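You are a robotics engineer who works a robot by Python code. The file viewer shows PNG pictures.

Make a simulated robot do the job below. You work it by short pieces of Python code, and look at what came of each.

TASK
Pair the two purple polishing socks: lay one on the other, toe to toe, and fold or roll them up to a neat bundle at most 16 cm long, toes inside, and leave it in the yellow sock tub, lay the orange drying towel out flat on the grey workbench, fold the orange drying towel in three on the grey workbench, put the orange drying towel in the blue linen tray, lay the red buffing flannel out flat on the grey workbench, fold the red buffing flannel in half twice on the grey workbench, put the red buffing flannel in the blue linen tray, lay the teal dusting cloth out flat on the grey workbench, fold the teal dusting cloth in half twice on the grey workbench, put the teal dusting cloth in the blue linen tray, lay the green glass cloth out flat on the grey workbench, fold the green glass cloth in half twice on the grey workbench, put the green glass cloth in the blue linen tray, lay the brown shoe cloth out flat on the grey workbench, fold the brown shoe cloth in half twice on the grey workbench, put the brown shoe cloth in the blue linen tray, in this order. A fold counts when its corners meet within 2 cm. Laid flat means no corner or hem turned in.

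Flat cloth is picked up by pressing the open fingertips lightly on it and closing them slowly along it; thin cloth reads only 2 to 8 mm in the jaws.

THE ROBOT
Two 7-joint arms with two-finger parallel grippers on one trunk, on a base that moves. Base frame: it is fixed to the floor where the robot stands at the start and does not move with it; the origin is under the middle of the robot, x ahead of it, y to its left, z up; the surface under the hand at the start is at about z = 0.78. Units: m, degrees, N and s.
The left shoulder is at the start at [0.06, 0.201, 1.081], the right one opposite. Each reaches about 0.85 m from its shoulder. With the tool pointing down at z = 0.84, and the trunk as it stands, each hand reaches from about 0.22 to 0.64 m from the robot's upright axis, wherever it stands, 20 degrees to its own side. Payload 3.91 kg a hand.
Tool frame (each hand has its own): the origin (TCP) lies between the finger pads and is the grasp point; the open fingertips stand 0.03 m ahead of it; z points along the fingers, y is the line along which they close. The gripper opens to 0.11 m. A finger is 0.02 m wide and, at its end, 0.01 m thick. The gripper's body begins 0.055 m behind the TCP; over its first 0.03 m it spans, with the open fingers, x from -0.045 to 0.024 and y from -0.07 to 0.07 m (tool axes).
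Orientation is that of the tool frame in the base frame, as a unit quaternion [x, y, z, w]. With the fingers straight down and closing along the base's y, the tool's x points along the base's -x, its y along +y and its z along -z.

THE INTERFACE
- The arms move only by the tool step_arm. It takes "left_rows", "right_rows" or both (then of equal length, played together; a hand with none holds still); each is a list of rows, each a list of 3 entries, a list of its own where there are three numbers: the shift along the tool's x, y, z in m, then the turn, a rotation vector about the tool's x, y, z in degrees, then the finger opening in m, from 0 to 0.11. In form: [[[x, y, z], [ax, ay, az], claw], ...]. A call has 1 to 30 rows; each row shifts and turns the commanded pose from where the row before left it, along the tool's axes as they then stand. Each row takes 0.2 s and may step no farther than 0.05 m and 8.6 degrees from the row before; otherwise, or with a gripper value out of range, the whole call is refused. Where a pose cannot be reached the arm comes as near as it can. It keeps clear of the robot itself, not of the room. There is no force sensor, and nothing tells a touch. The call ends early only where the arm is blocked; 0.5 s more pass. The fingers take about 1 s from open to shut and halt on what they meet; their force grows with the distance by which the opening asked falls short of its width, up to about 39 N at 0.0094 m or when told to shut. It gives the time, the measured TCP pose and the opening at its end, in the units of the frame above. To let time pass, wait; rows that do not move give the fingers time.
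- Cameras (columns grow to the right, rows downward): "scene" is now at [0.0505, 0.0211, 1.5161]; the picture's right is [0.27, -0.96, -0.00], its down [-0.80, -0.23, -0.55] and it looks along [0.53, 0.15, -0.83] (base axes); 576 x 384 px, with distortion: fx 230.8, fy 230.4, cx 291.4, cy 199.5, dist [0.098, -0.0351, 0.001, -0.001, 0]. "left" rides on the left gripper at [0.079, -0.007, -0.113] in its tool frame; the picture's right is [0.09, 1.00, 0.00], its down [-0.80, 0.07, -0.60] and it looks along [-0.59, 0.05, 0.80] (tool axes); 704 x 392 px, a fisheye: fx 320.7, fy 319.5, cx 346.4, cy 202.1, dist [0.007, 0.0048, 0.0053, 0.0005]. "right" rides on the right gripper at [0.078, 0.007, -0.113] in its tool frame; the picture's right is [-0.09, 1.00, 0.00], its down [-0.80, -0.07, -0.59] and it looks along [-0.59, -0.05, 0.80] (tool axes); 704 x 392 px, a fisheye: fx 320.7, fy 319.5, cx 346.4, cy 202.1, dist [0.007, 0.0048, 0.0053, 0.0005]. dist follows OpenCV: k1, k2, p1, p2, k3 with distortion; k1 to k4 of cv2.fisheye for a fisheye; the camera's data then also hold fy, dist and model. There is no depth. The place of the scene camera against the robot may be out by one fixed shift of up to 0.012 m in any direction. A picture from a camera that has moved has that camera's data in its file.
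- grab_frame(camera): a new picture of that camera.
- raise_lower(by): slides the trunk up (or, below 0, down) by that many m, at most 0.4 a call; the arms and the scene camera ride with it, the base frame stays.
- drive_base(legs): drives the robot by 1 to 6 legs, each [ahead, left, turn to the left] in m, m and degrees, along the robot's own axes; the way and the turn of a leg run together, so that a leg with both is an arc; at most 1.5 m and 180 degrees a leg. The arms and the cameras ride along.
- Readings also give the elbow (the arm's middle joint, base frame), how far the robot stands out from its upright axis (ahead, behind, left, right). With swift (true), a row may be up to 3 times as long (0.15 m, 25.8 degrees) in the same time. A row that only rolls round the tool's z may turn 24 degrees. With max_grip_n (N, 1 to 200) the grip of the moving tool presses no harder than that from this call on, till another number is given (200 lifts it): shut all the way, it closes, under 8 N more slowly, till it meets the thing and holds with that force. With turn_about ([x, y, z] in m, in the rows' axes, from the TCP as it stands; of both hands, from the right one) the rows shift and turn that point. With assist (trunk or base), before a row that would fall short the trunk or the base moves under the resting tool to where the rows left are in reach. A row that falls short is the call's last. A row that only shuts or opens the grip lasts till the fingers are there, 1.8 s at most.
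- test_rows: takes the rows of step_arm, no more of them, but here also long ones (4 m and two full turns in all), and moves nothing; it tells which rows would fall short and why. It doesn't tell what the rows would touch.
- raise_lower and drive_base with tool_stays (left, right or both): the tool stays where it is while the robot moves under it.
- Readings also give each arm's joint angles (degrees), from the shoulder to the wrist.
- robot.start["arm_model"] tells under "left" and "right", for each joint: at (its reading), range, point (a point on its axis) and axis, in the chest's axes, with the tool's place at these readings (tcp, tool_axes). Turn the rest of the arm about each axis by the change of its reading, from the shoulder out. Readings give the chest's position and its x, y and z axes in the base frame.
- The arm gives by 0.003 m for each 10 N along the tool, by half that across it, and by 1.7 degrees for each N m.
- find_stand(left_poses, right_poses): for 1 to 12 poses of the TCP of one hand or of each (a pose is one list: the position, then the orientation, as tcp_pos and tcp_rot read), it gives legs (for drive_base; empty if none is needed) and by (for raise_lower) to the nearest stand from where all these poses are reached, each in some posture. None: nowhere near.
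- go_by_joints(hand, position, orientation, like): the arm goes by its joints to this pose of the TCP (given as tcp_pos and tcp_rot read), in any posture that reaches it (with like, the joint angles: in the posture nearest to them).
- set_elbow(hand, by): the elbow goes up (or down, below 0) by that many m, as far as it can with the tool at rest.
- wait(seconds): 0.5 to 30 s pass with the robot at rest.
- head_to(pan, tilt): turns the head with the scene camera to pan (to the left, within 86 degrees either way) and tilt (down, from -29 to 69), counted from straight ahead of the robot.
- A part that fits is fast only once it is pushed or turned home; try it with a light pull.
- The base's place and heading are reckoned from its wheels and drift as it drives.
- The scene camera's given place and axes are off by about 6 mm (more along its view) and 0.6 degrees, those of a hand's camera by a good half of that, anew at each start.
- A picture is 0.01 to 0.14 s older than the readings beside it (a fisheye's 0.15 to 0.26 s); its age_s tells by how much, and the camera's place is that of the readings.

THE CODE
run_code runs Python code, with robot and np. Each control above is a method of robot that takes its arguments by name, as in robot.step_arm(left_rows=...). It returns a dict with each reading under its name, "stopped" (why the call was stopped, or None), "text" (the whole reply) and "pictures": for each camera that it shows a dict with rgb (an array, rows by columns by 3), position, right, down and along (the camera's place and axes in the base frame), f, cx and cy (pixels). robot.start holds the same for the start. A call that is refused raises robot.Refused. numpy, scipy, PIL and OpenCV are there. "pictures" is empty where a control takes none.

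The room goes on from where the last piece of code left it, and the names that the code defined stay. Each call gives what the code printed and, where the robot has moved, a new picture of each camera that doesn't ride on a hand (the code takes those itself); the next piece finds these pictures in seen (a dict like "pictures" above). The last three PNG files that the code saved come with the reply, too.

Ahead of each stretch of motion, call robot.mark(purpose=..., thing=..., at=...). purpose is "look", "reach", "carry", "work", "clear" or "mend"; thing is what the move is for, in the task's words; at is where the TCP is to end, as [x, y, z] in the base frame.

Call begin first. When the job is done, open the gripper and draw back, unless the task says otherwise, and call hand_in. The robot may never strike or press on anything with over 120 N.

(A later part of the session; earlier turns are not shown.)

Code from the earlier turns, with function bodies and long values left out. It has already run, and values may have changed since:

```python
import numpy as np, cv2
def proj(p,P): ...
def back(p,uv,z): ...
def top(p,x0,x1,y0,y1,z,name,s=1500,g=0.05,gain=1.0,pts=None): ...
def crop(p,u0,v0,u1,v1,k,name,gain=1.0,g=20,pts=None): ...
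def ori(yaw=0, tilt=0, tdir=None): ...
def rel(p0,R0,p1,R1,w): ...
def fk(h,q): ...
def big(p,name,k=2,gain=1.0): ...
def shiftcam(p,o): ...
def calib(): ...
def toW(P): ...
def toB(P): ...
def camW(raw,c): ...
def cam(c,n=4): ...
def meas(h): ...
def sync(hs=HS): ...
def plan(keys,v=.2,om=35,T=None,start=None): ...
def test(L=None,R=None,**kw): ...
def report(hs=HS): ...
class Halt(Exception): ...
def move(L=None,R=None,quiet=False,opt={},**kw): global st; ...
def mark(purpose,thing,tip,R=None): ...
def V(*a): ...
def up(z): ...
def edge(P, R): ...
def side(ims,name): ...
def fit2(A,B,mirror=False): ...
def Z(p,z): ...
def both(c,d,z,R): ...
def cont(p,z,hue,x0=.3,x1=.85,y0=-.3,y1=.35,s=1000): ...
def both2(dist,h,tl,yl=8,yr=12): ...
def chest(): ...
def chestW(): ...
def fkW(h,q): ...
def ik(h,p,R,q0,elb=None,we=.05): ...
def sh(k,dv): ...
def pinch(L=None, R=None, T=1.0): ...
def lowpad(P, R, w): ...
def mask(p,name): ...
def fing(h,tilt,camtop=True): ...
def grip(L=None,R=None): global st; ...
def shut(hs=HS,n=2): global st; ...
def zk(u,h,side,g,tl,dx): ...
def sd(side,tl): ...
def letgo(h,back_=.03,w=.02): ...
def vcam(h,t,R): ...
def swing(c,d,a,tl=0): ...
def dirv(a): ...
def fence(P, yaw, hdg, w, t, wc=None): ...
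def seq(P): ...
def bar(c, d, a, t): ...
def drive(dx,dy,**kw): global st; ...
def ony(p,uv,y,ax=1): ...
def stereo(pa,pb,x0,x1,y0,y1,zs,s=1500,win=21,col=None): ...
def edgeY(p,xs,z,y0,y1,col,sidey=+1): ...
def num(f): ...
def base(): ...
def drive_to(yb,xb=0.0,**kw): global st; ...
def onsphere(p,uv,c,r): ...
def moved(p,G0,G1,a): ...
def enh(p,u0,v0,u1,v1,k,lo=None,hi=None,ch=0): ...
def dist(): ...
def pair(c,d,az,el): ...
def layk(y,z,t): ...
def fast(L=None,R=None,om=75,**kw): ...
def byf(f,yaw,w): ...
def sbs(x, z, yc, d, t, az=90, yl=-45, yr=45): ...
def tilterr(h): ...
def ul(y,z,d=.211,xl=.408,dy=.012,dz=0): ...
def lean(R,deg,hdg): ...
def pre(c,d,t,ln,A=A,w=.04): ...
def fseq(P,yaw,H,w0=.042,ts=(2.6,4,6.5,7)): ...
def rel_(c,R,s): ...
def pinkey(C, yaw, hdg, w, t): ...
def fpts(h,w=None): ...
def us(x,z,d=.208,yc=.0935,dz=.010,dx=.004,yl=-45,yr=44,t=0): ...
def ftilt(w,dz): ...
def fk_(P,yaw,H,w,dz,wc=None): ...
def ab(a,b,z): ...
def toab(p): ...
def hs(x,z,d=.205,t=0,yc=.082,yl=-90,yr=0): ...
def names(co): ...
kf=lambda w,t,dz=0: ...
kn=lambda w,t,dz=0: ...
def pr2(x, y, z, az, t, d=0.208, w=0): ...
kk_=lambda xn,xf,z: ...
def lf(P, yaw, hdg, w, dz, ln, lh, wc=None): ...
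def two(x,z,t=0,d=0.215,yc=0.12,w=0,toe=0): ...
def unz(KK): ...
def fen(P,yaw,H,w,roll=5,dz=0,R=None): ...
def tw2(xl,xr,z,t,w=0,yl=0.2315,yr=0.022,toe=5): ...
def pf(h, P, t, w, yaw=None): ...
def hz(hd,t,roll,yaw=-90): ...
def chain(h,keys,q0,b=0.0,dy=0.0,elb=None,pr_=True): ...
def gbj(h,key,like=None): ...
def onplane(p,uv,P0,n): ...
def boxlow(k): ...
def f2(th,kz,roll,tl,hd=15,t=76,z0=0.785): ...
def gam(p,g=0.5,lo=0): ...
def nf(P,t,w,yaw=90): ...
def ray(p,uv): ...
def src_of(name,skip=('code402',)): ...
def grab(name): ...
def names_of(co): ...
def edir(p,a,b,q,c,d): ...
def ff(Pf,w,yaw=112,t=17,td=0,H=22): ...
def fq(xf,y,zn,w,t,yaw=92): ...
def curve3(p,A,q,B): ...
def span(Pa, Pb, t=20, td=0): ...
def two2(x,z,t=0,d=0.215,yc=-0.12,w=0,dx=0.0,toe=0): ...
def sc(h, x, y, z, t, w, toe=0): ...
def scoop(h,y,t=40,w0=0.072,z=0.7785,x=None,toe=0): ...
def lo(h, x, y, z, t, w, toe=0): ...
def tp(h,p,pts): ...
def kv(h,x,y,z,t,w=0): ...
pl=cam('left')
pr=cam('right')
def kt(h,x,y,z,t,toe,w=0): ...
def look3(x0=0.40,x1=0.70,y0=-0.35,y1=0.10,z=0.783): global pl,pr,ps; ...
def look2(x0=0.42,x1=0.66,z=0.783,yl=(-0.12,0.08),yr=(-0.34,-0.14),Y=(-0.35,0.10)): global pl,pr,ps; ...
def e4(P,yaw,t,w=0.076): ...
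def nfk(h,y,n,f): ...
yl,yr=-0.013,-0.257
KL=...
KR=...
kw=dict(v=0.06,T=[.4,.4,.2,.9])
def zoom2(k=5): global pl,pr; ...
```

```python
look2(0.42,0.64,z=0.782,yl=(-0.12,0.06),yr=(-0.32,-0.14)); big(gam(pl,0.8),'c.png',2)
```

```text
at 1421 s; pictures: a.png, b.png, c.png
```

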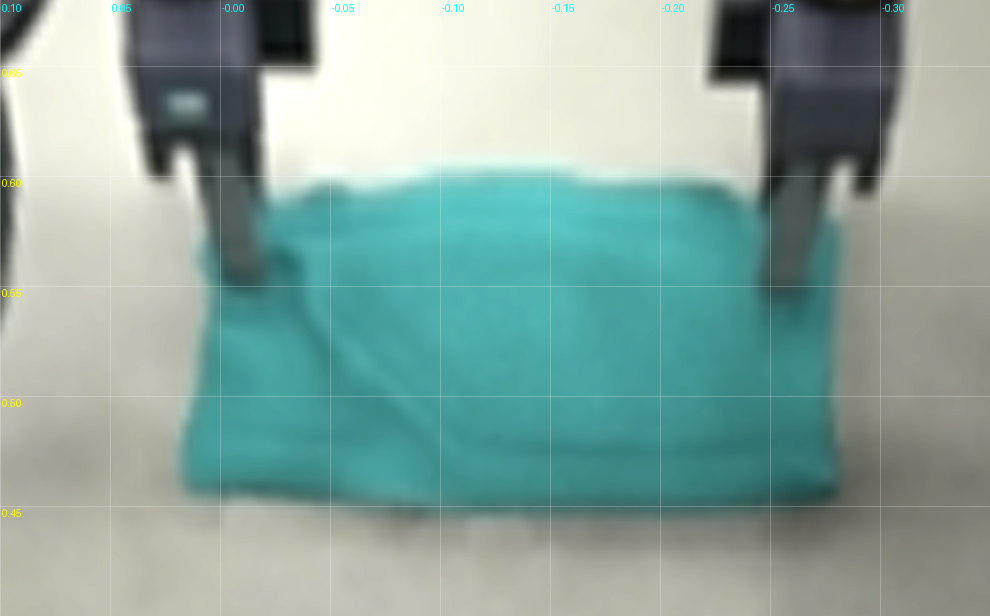

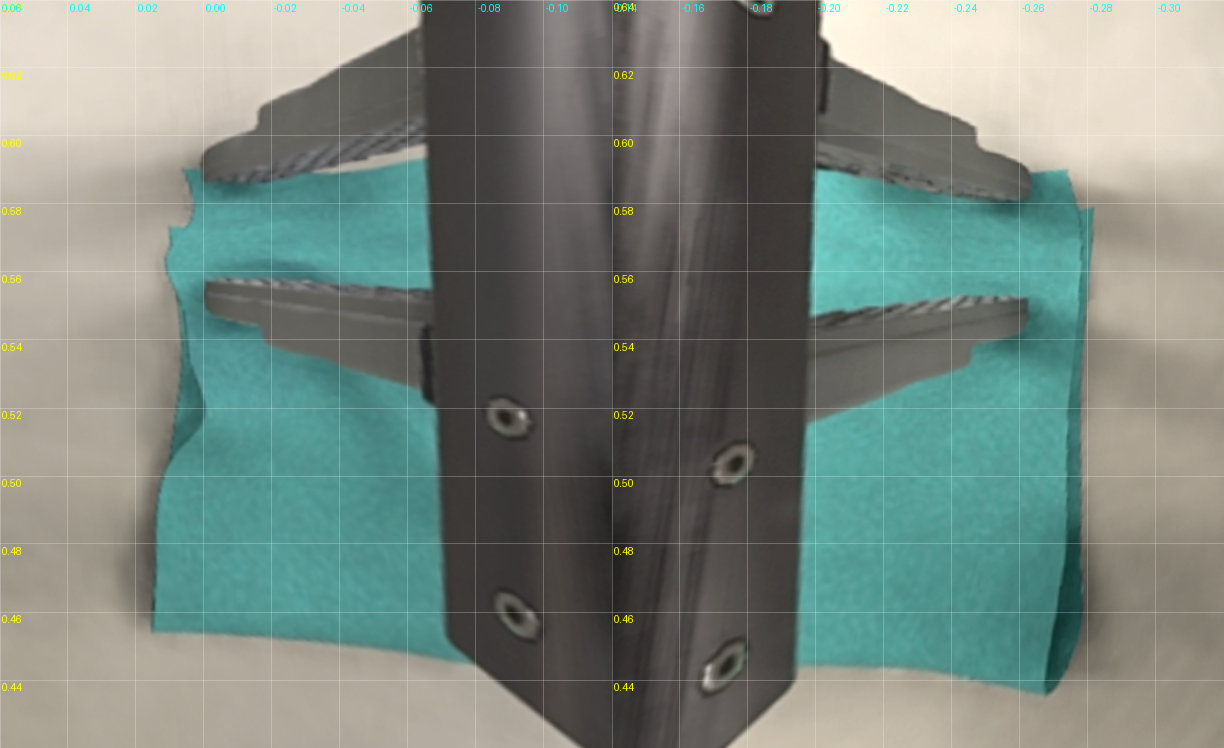

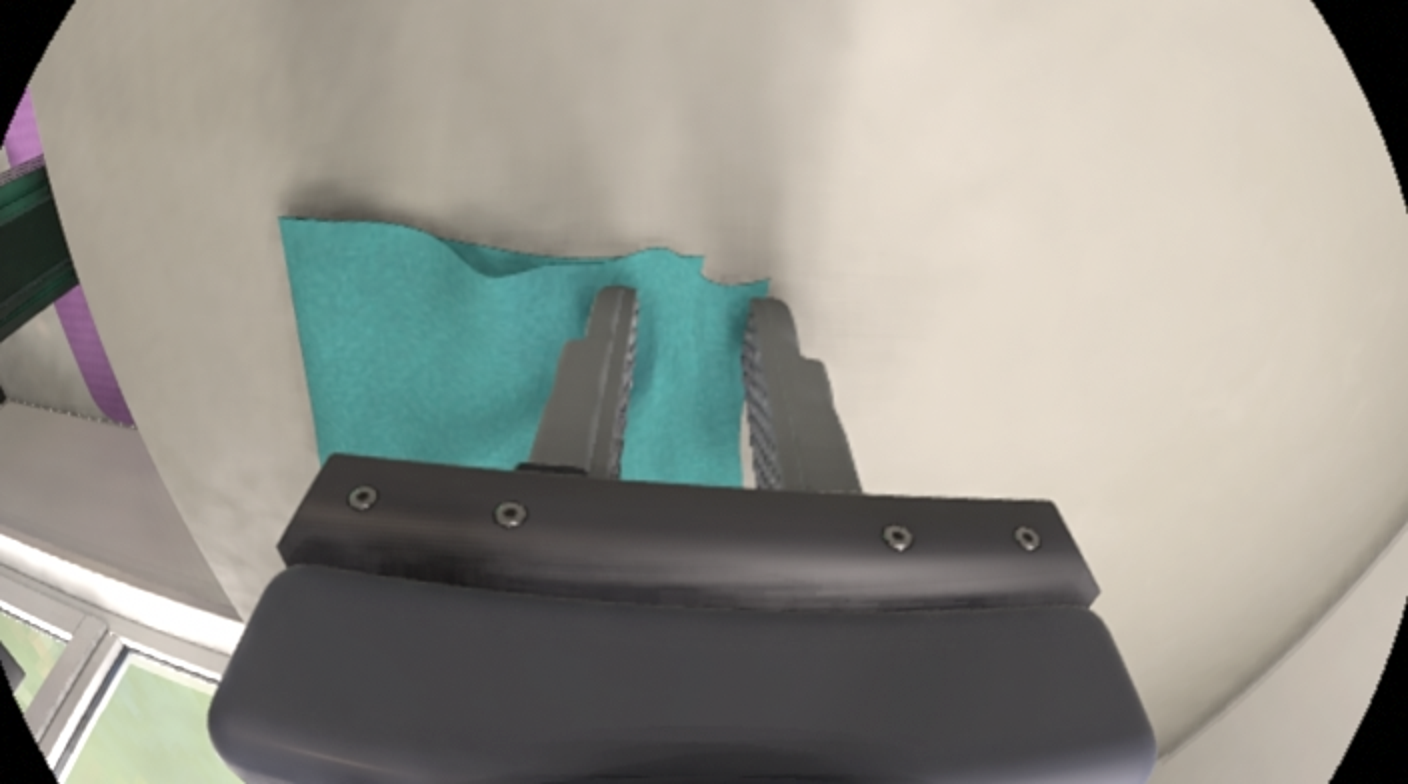

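```python
KL=[nfk('l',yl,(0.556,0.7772),(0.584,0.7779)),nfk('l',yl,(0.556,0.7772),(0.572,0.7776))]
KR=[nfk('r',yr,(0.552,0.7770),(0.580,0.7777)),nfk('r',yr,(0.552,0.7770),(0.571,0.7775))]
kw=dict(v=0.06,T=[.5,.9])
assert test(KL,KR,**kw)
mark('mend','teal dusting cloth',KL[-1][0],KL[-1][1])
move(KL,KR,**kw); zoom2()
```

```text
test 9 every row is in reach
t 1423.1 rows 9
left tip [ 0.5673 -0.0106  0.7825] err mm [3.3 2.4 5.1] deg 0.4 w 0.015 q [-11.9, 76.9, -15.1, 46.2, -6.0, 58.4, -79.2] elb [0.29 0.05 1.17]
right tip [ 0.5609 -0.2557  0.7825] err mm [-0.6  1.3  5.3] deg 0.3 w 0.0179 q [9.2, 77.8, 34.5, 49.8, -59.9, 68.2, -60.9] elb [ 0.3  -0.4   1.12]
at 1423 s; pictures: scene, a.png, b.png
```

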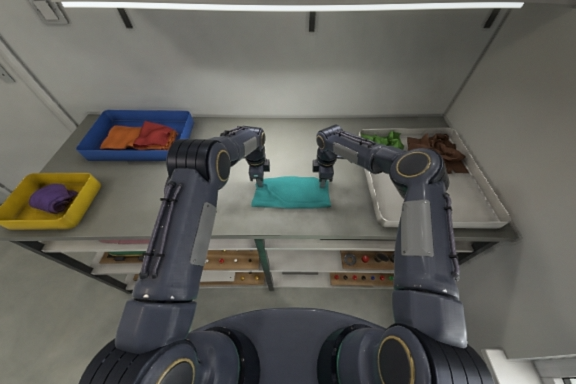

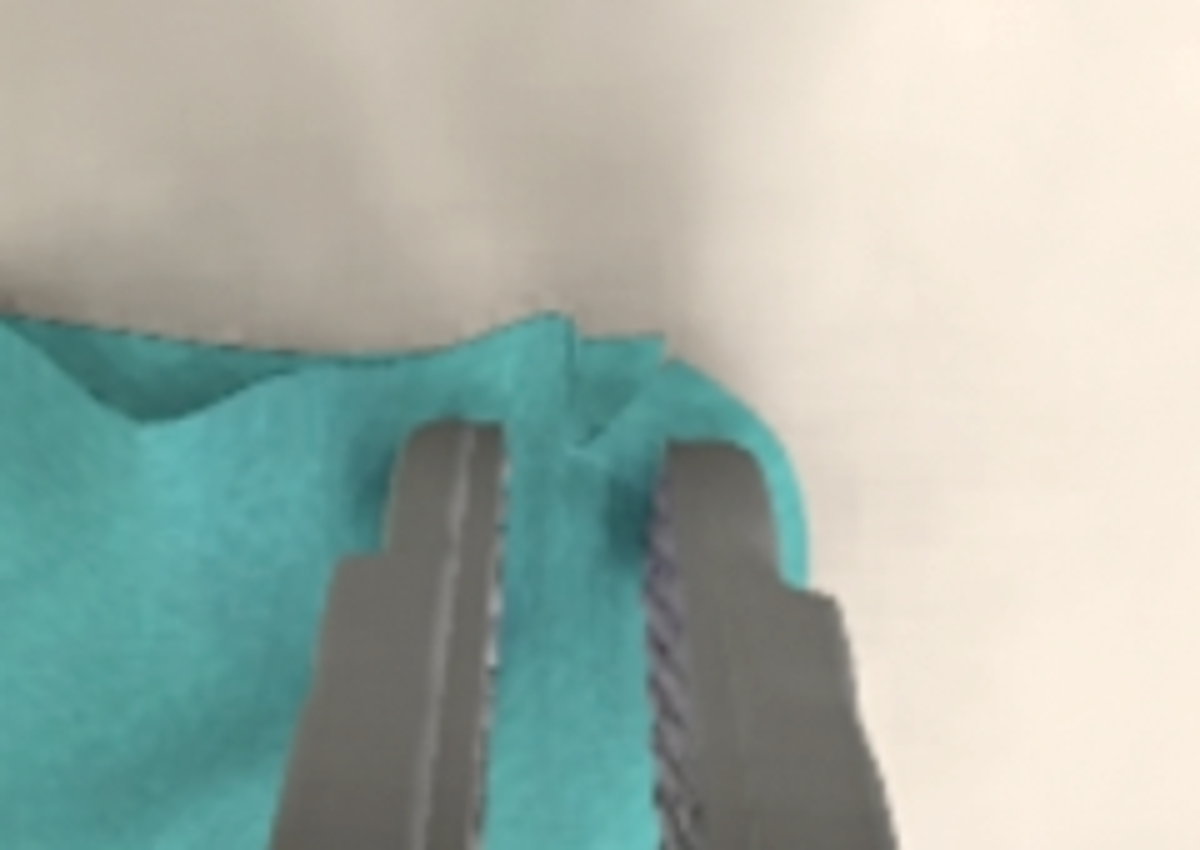

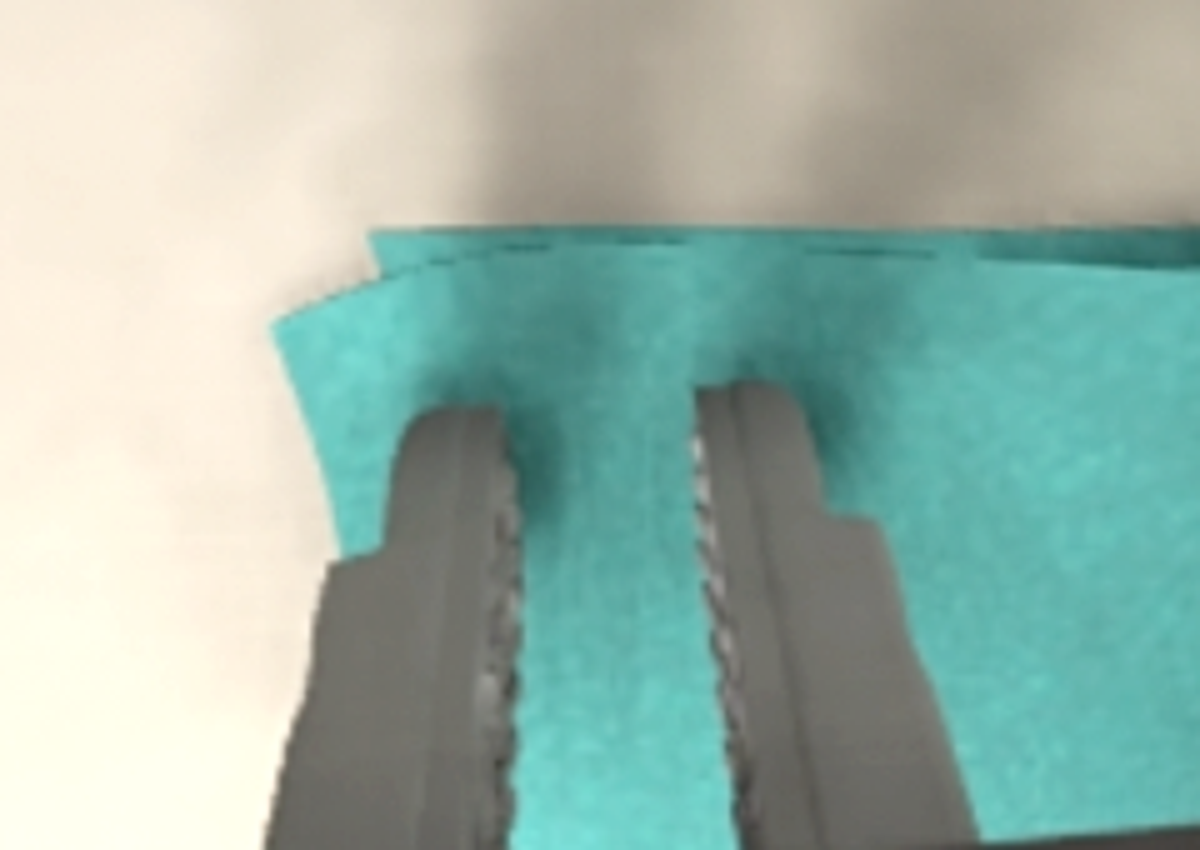

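```python
KL=[nfk('l',yl,(0.557,0.7815),(0.571,0.7825)),kv('l',0.565,yl,0.7836,0,0.006),kv('l',0.565,yl,0.7838,0,0.0),None,kv('l',0.557,yl-0.002,0.812,1,0.0)]
KR=[nfk('r',yr,(0.552,0.7795),(0.571,0.780))]
kw=dict(v=0.05,T=[.3,.4,.3,.6,.6])
assert test(KL,KR,**kw)
mark('mend','teal dusting cloth',KL[-1][0],KL[-1][1])
move(KL,KR,**kw); look3()
```

```text
test 13 every row is in reach
t 1426.9 rows 13
left tip [ 0.5581 -0.0124  0.8129] err mm [1.1 2.6 0.9] deg 0.1 w 0.002 q [-13.7, 72.7, -15.0, 49.6, -6.5, 60.4, -78.4] elb [0.28 0.04 1.2 ]
right tip [ 0.5602 -0.2555  0.7822] err mm [-1.3  1.5  2.5] deg 0.2 w 0.0186 q [9.4, 77.7, 34.5, 50.1, -59.8, 68.2, -60.7] elb [ 0.29 -0.4   1.13]
at 1427 s; pictures: scene, a.png, b.png, c.png
```

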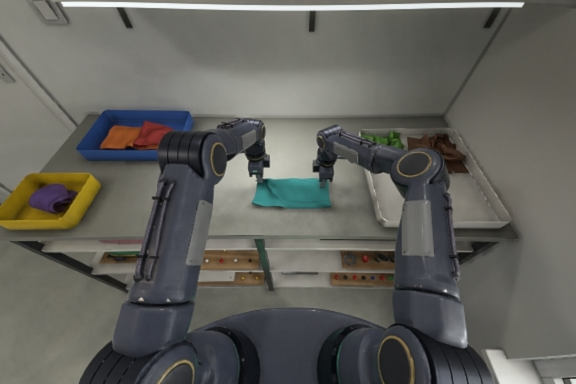

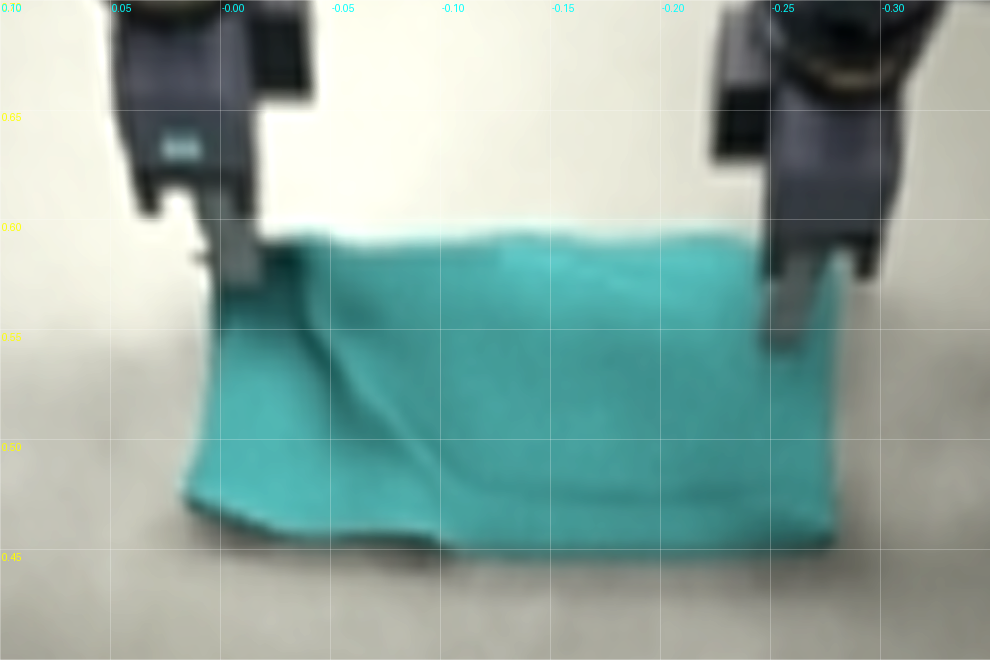

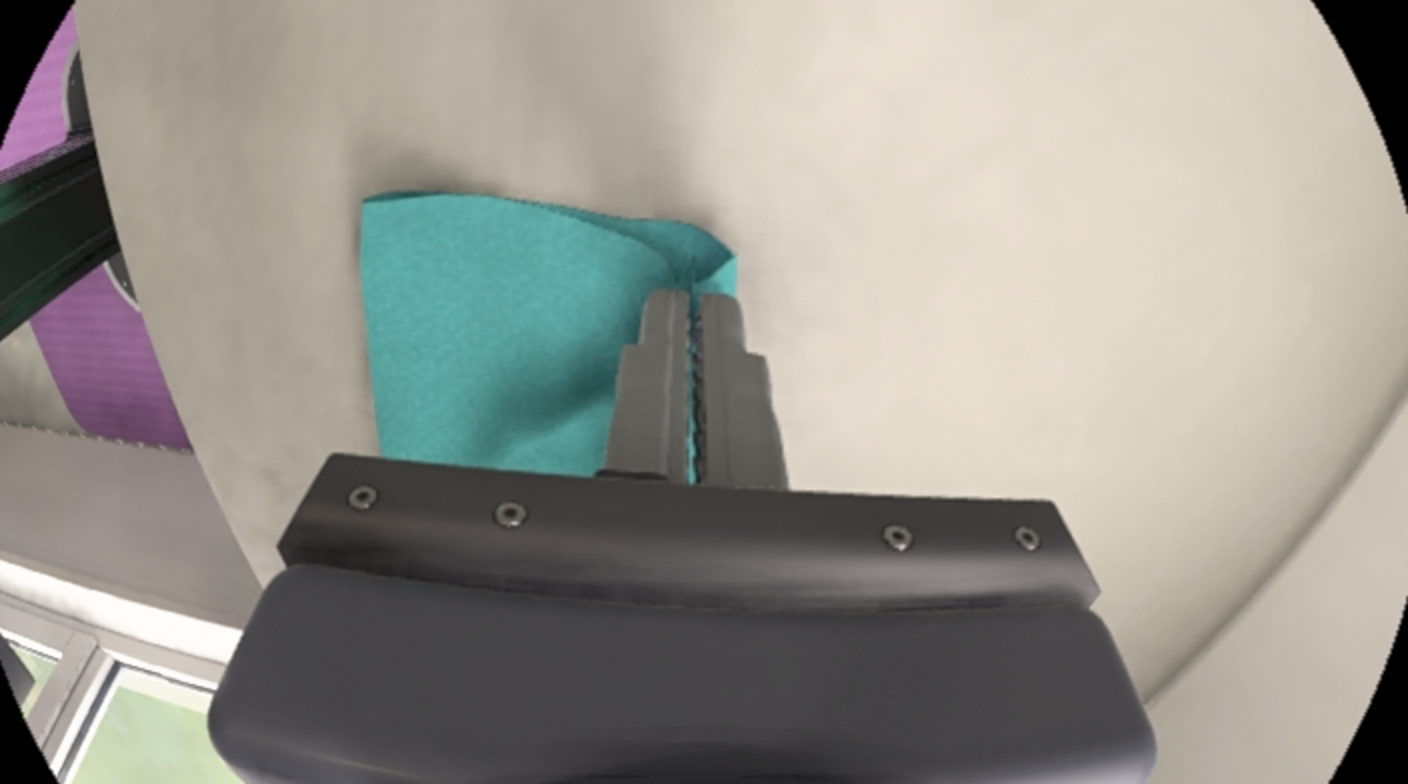

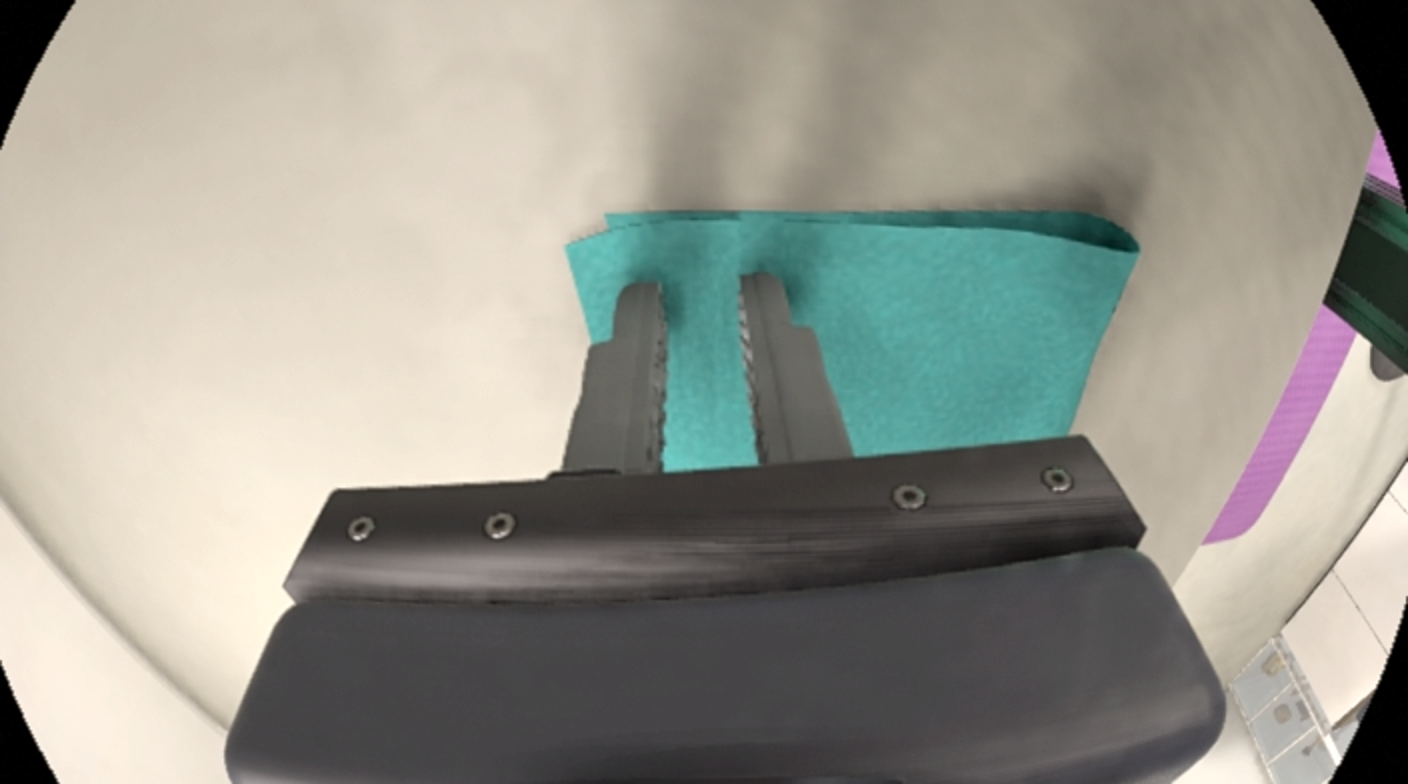

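```python
pl=cam('left',10)
for P in (V(0.573,0.01,0.781),V(0.555,0.008,0.781),V(0.53,0.008,0.781),V(0.573,0.008,0.80),V(0.57,0.008,0.812)): print(P,np.round(proj(pl,P),1))
crop(gam(pl,0.8),280,90,400,170,10,'a.png',g=10,gain=1.1)
```

```text
[0.573 0.01  0.781] [374.6 103.8]
[0.555 0.008 0.781] [343.4 104.3]
[0.53  0.008 0.781] [300.3 101.5]
[0.573 0.008 0.8  ] [377.7 118.8]
[0.57  0.008 0.812] [374.3 127.1]
at 1427 s; pictures: a.png
```

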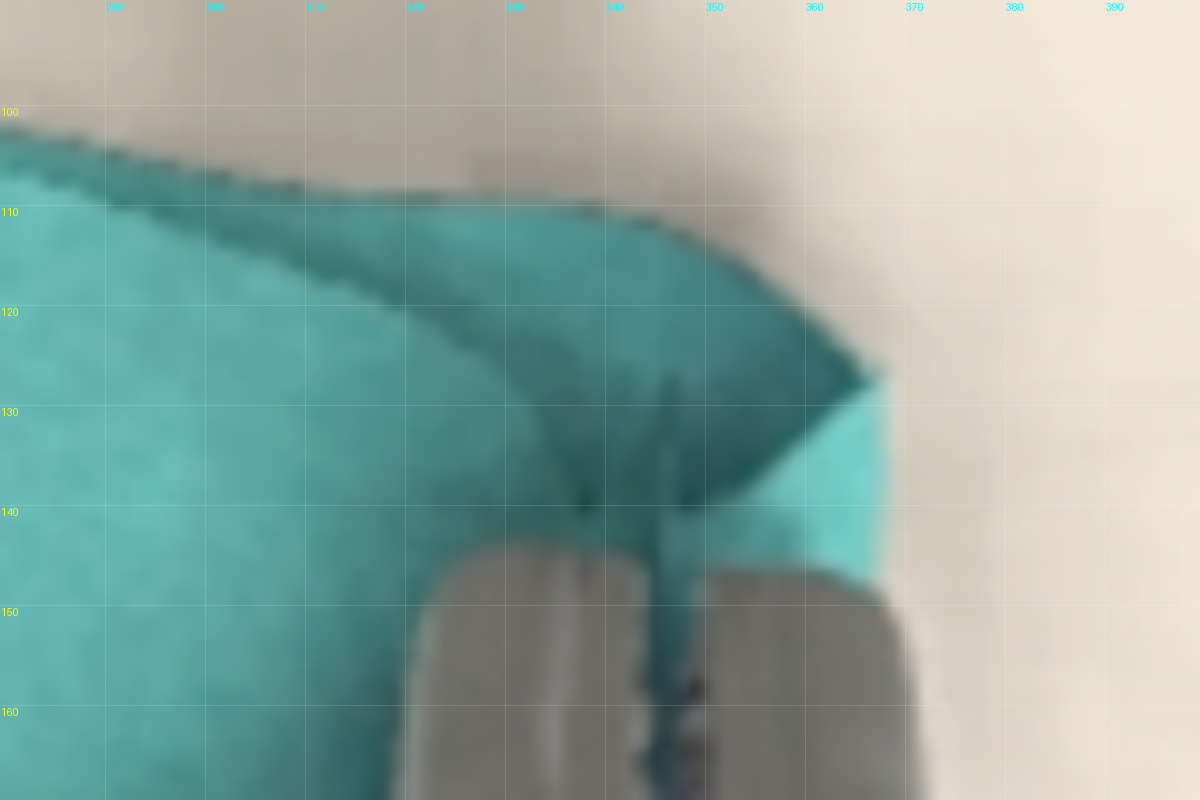

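```python
KL=[kv('l',0.525,-0.019,0.845,3),kv('l',0.495,-0.025,0.868,4)]
assert test(KL,None,v=0.06)
mark('mend','teal dusting cloth',KL[-1][0],KL[-1][1])
move(KL,None,v=0.06); look3()
```

```text
test 9 every row is in reach
t 1429.0 rows 9
left tip [ 0.4954 -0.0248  0.8684] err mm [0.4 0.2 0.4] deg 0.4 w 0.002 q [-22.2, 57.2, -18.1, 74.5, -6.7, 49.5, -74.6] elb [0.23 0.04 1.29]
at 1429 s; pictures: scene, a.png, b.png, c.png
```

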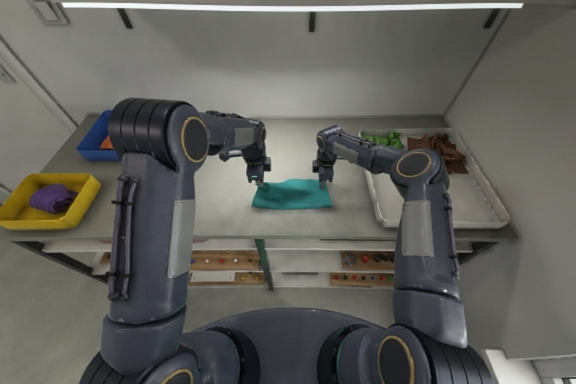

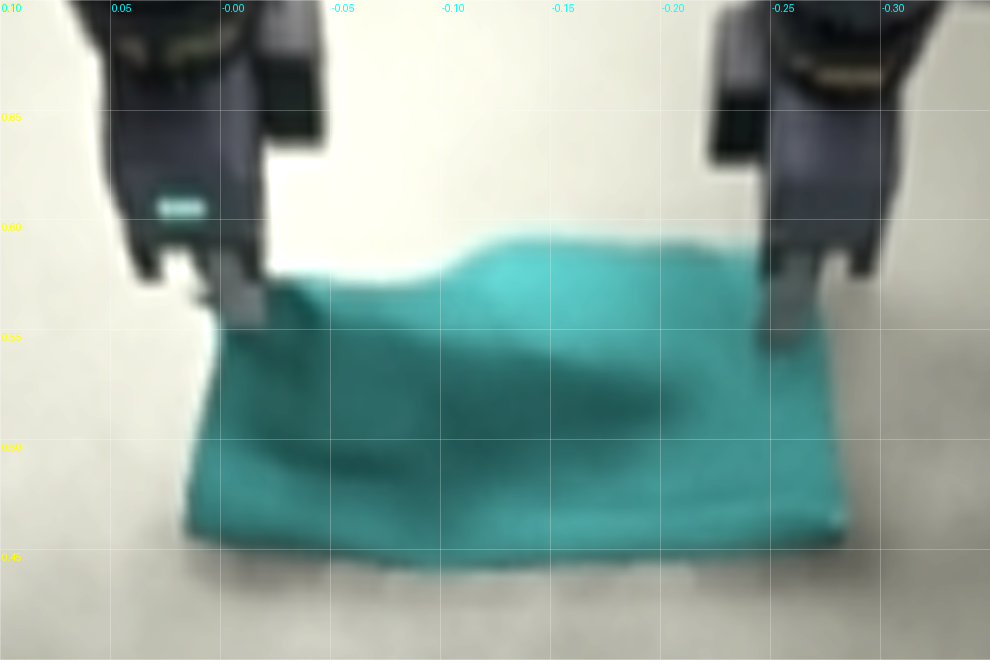

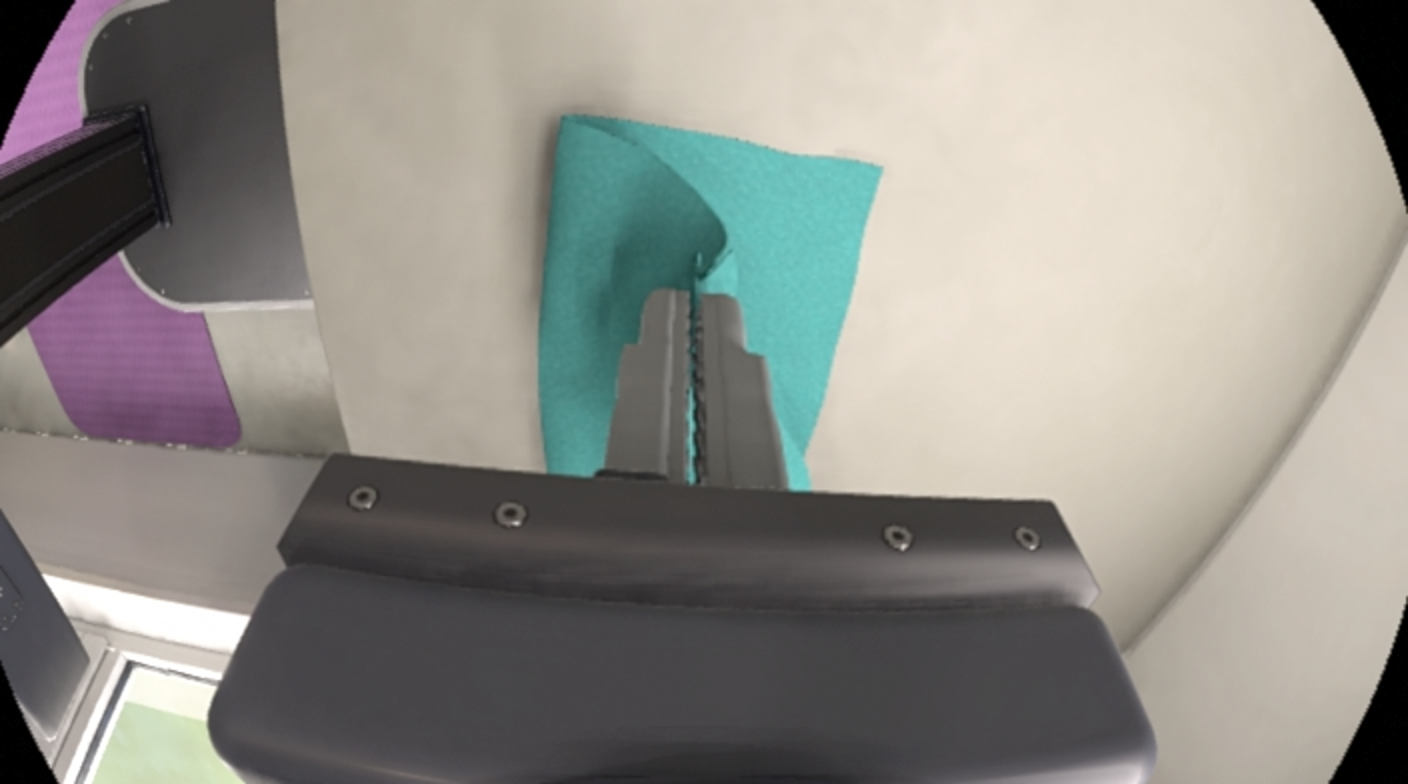

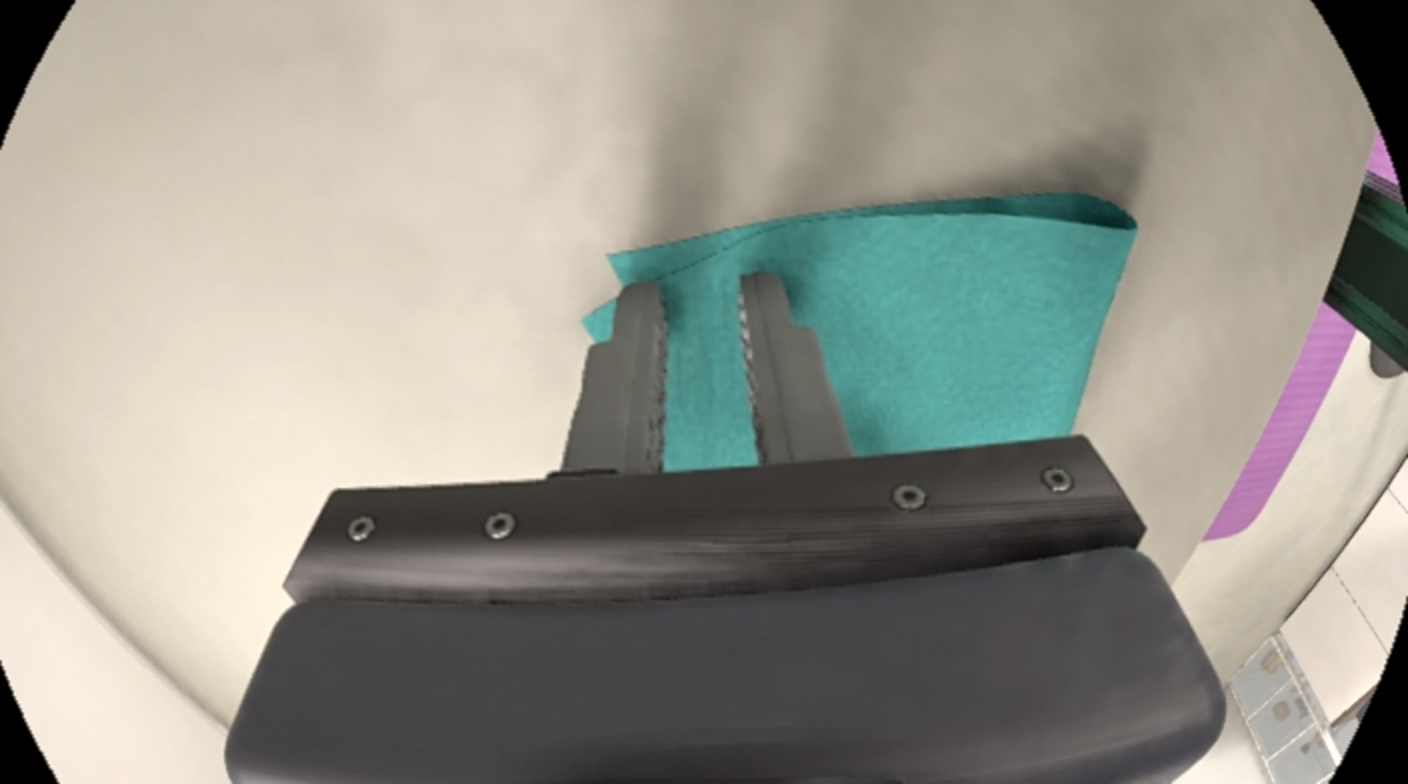

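```python
print('L lower corner',back(pl,(883/2,167/2),0.781).round(4),'crease',back(pl,(563/2,116/2),0.785).round(4))
print('R lower',back(pr,(607/2,254/2),0.781).round(4),'top',back(pr,(581/2,320/2),0.782).round(4),'crease',back(pr,(1137/2,225/2),0.789).round(4))
side([top(gam(pl,0.8),0.40,0.62,-0.16,0.04,0.782,None,s=3400,g=0.02),top(gam(pr,0.8),0.40,0.62,-0.32,-0.14,0.782,None,s=3400,g=0.02,gain=1.3)],'b.png')
```

```text
L lower corner [0.574  0.0017 0.781 ] crease [0.4532 0.0116 0.785 ]
R lower [ 0.5807 -0.2702  0.781 ] top [ 0.5903 -0.2527  0.782 ] crease [ 0.4434 -0.2769  0.789 ]
at 1429 s; pictures: b.png
```

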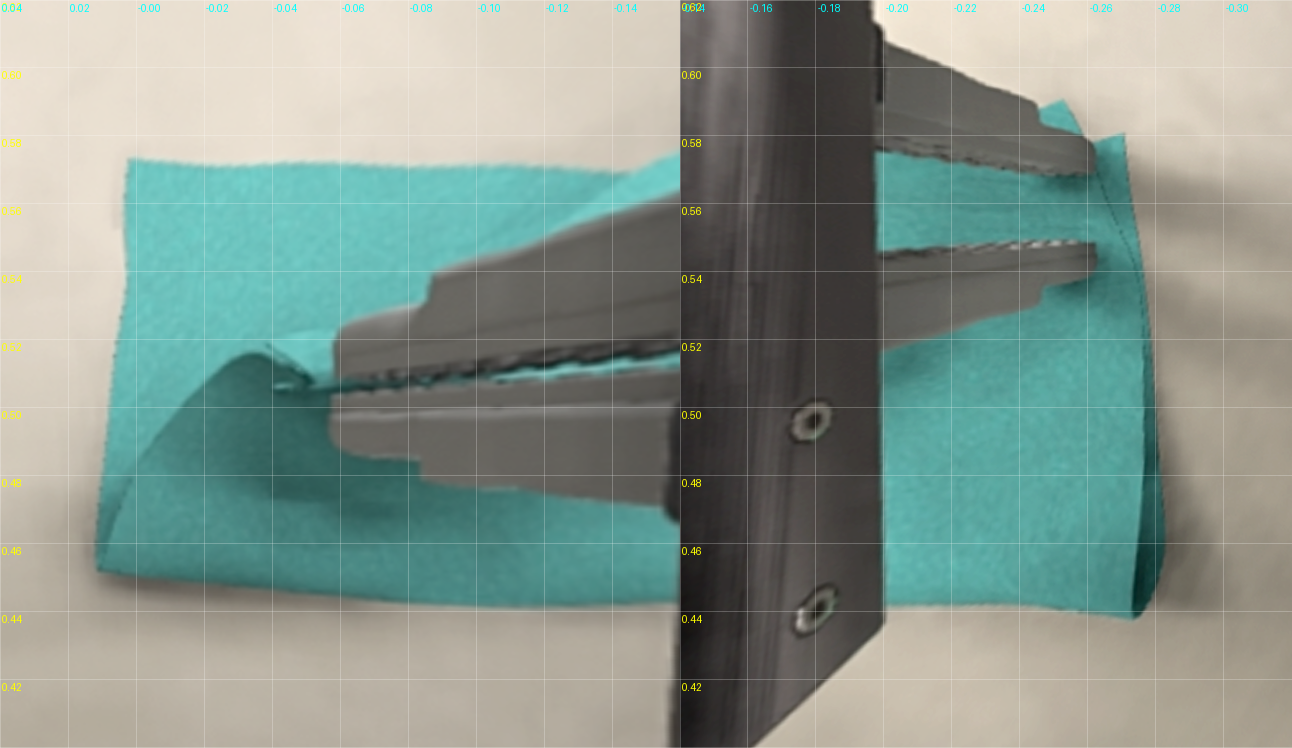

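```python
KL=[None,kv('l',0.505,-0.033,0.858,4)]
KR=[nfk('r',yr,(0.551,0.795),(0.572,0.795)),nfk('r',-0.228,(0.549,0.797),(0.586,0.796))]
assert test(KL,KR,v=0.06)
mark('mend','teal dusting cloth',KR[-1][0],KR[-1][1])
move(KL,KR,v=0.06)
pr=cam('right'); ps=cam('scene',8)
top(gam(pr,0.8),0.50,0.63,-0.30,-0.14,0.782,'b.png',s=6000,g=0.01,gain=1.3); top(ps,0.40,0.70,-0.35,0.1,0.783,'a.png',s=2200,gain=1.3)
```

```text
test 5 every row is in reach
t 1430.6 rows 5
left tip [ 0.5048 -0.0312  0.8586] err mm [-0.2  1.8  0.6] deg 0.2 w 0.002 q [-21.7, 59.9, -17.8, 71.3, -6.5, 50.2, -74.3] elb [0.24 0.04 1.28]
right tip [ 0.5657 -0.2264  0.7958] err mm [-1.8  1.6 -0.7] deg 0.2 w 0.0367 q [4.1, 80.9, 34.9, 41.1, -57.2, 74.8, -62.7] elb [ 0.3  -0.36  1.12]
at 1431 s; pictures: scene, b.png, a.png
```

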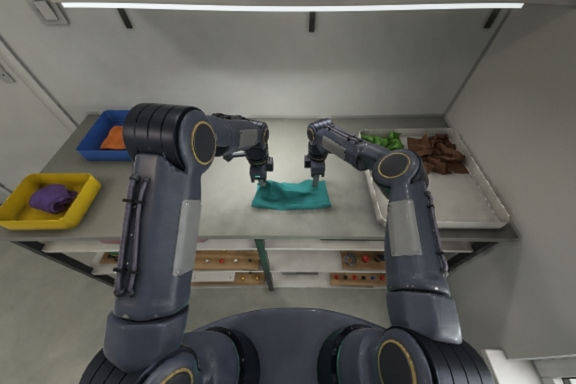

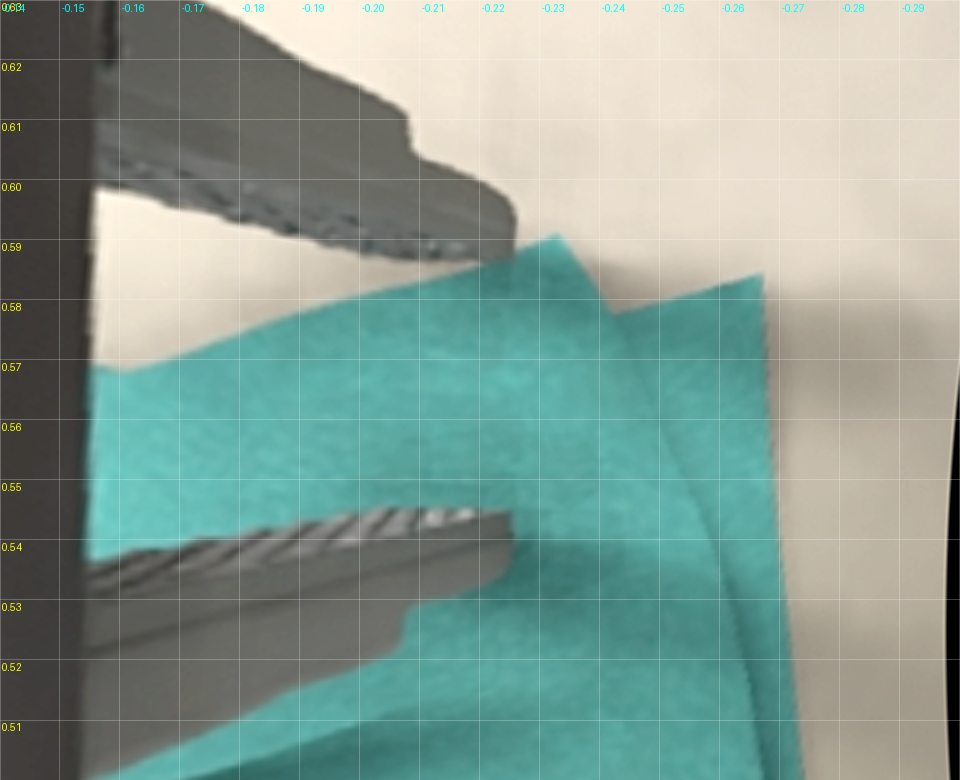

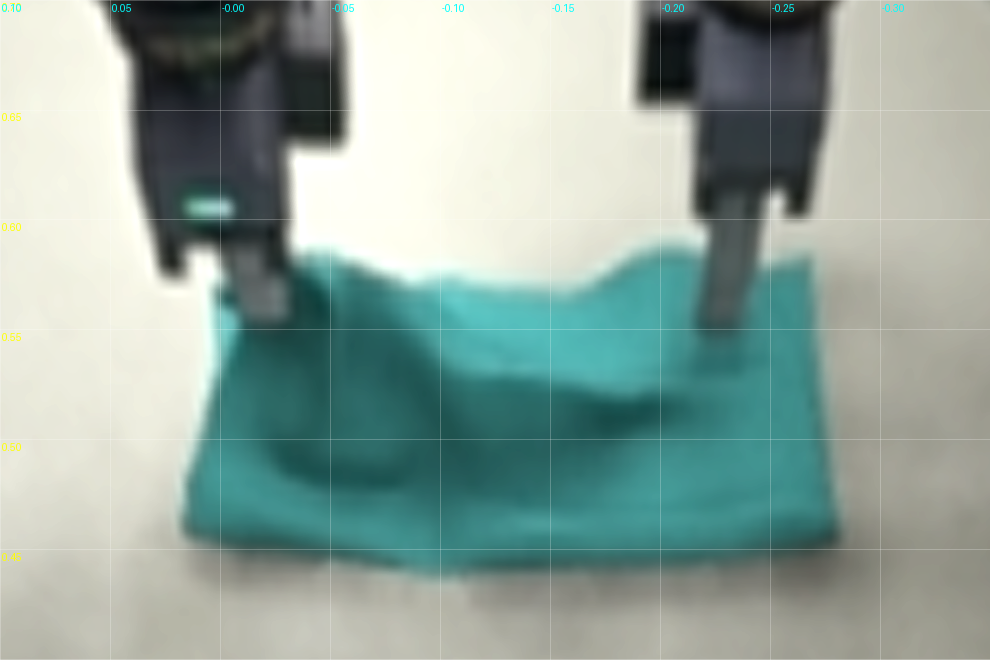

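```python
nv=V(0.96,0.28,0); N0=V(0.547,-0.226,0)
def rk(s,zn,zf,s0=0): return span(N0+nv*s+up(zf),N0+nv*s0+up(zn),0)
KR=[rk(0.048,0.788,0.7854),rk(0.048,0.7795,0.7769),rk(0.030,0.7795,0.7772),rk(0.025,0.7795,0.7803)]
kw=dict(v=0.05,T=[.4,.4,.9,.4])
assert test(None,KR,**kw)
mark('mend','teal dusting cloth',KR[-1][0],KR[-1][1])
move(None,KR,**kw)
pr=cam('right'); crop(gam(pr,0.8),230,60,470,230,5,'b.png',g=0,gain=1.4)
```

```text
test 13 every row is in reach
t 1434.7 rows 13
right tip [ 0.5583 -0.2194  0.7823] err mm [-0.7  3.1  2.4] deg 0.1 w 0.0253 q [6.8, 79.6, 36.3, 49.5, -61.6, 68.6, -73.6] elb [ 0.3  -0.38  1.12]
at 1435 s; pictures: scene, b.png
```

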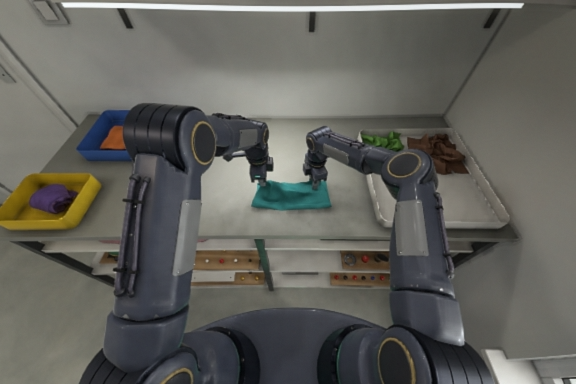

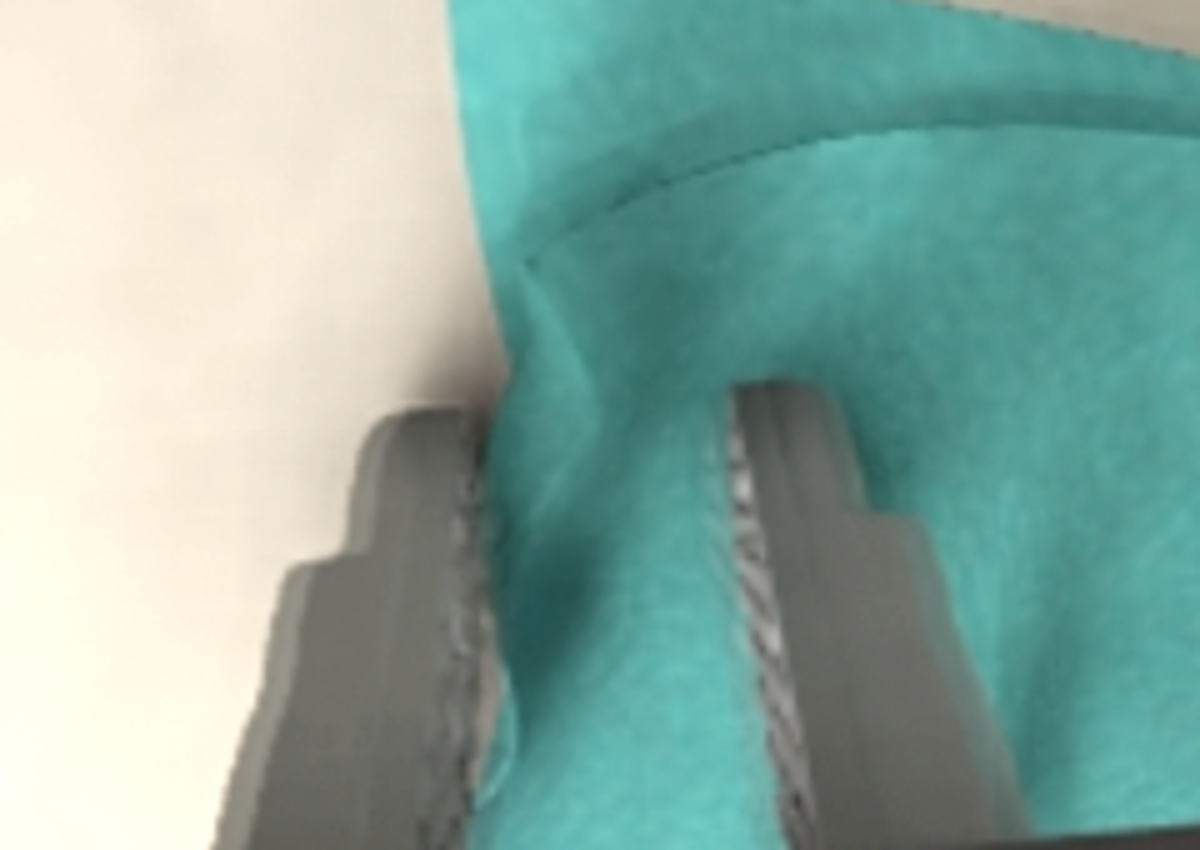

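```python
Rr=ori(90+16.3,0,0); C=N0+nv*0.010
KR=[rk(0.017,0.7825,0.783,0.002),(C+up(0.7835),Rr,0.0),None,(C+V(-0.012,-0.008,0.815),ori(100,2,0),0.0)]
kw=dict(v=0.05,T=[.4,.7,.6,.7])
assert test(None,KR,**kw)
mark('mend','teal dusting cloth',KR[-1][0],KR[-1][1])
move(None,KR,**kw); look3()
```

```text
test 14 every row is in reach
t 1443.2 rows 14
right tip [ 0.5431 -0.2286  0.816 ] err mm [-1.5  2.6  1. ] deg 0.2 w 0.0022 q [7.8, 73.0, 35.5, 57.4, -60.2, 68.4, -64.7] elb [ 0.29 -0.4   1.16]
at 1443 s; pictures: scene, a.png, b.png, c.png
```

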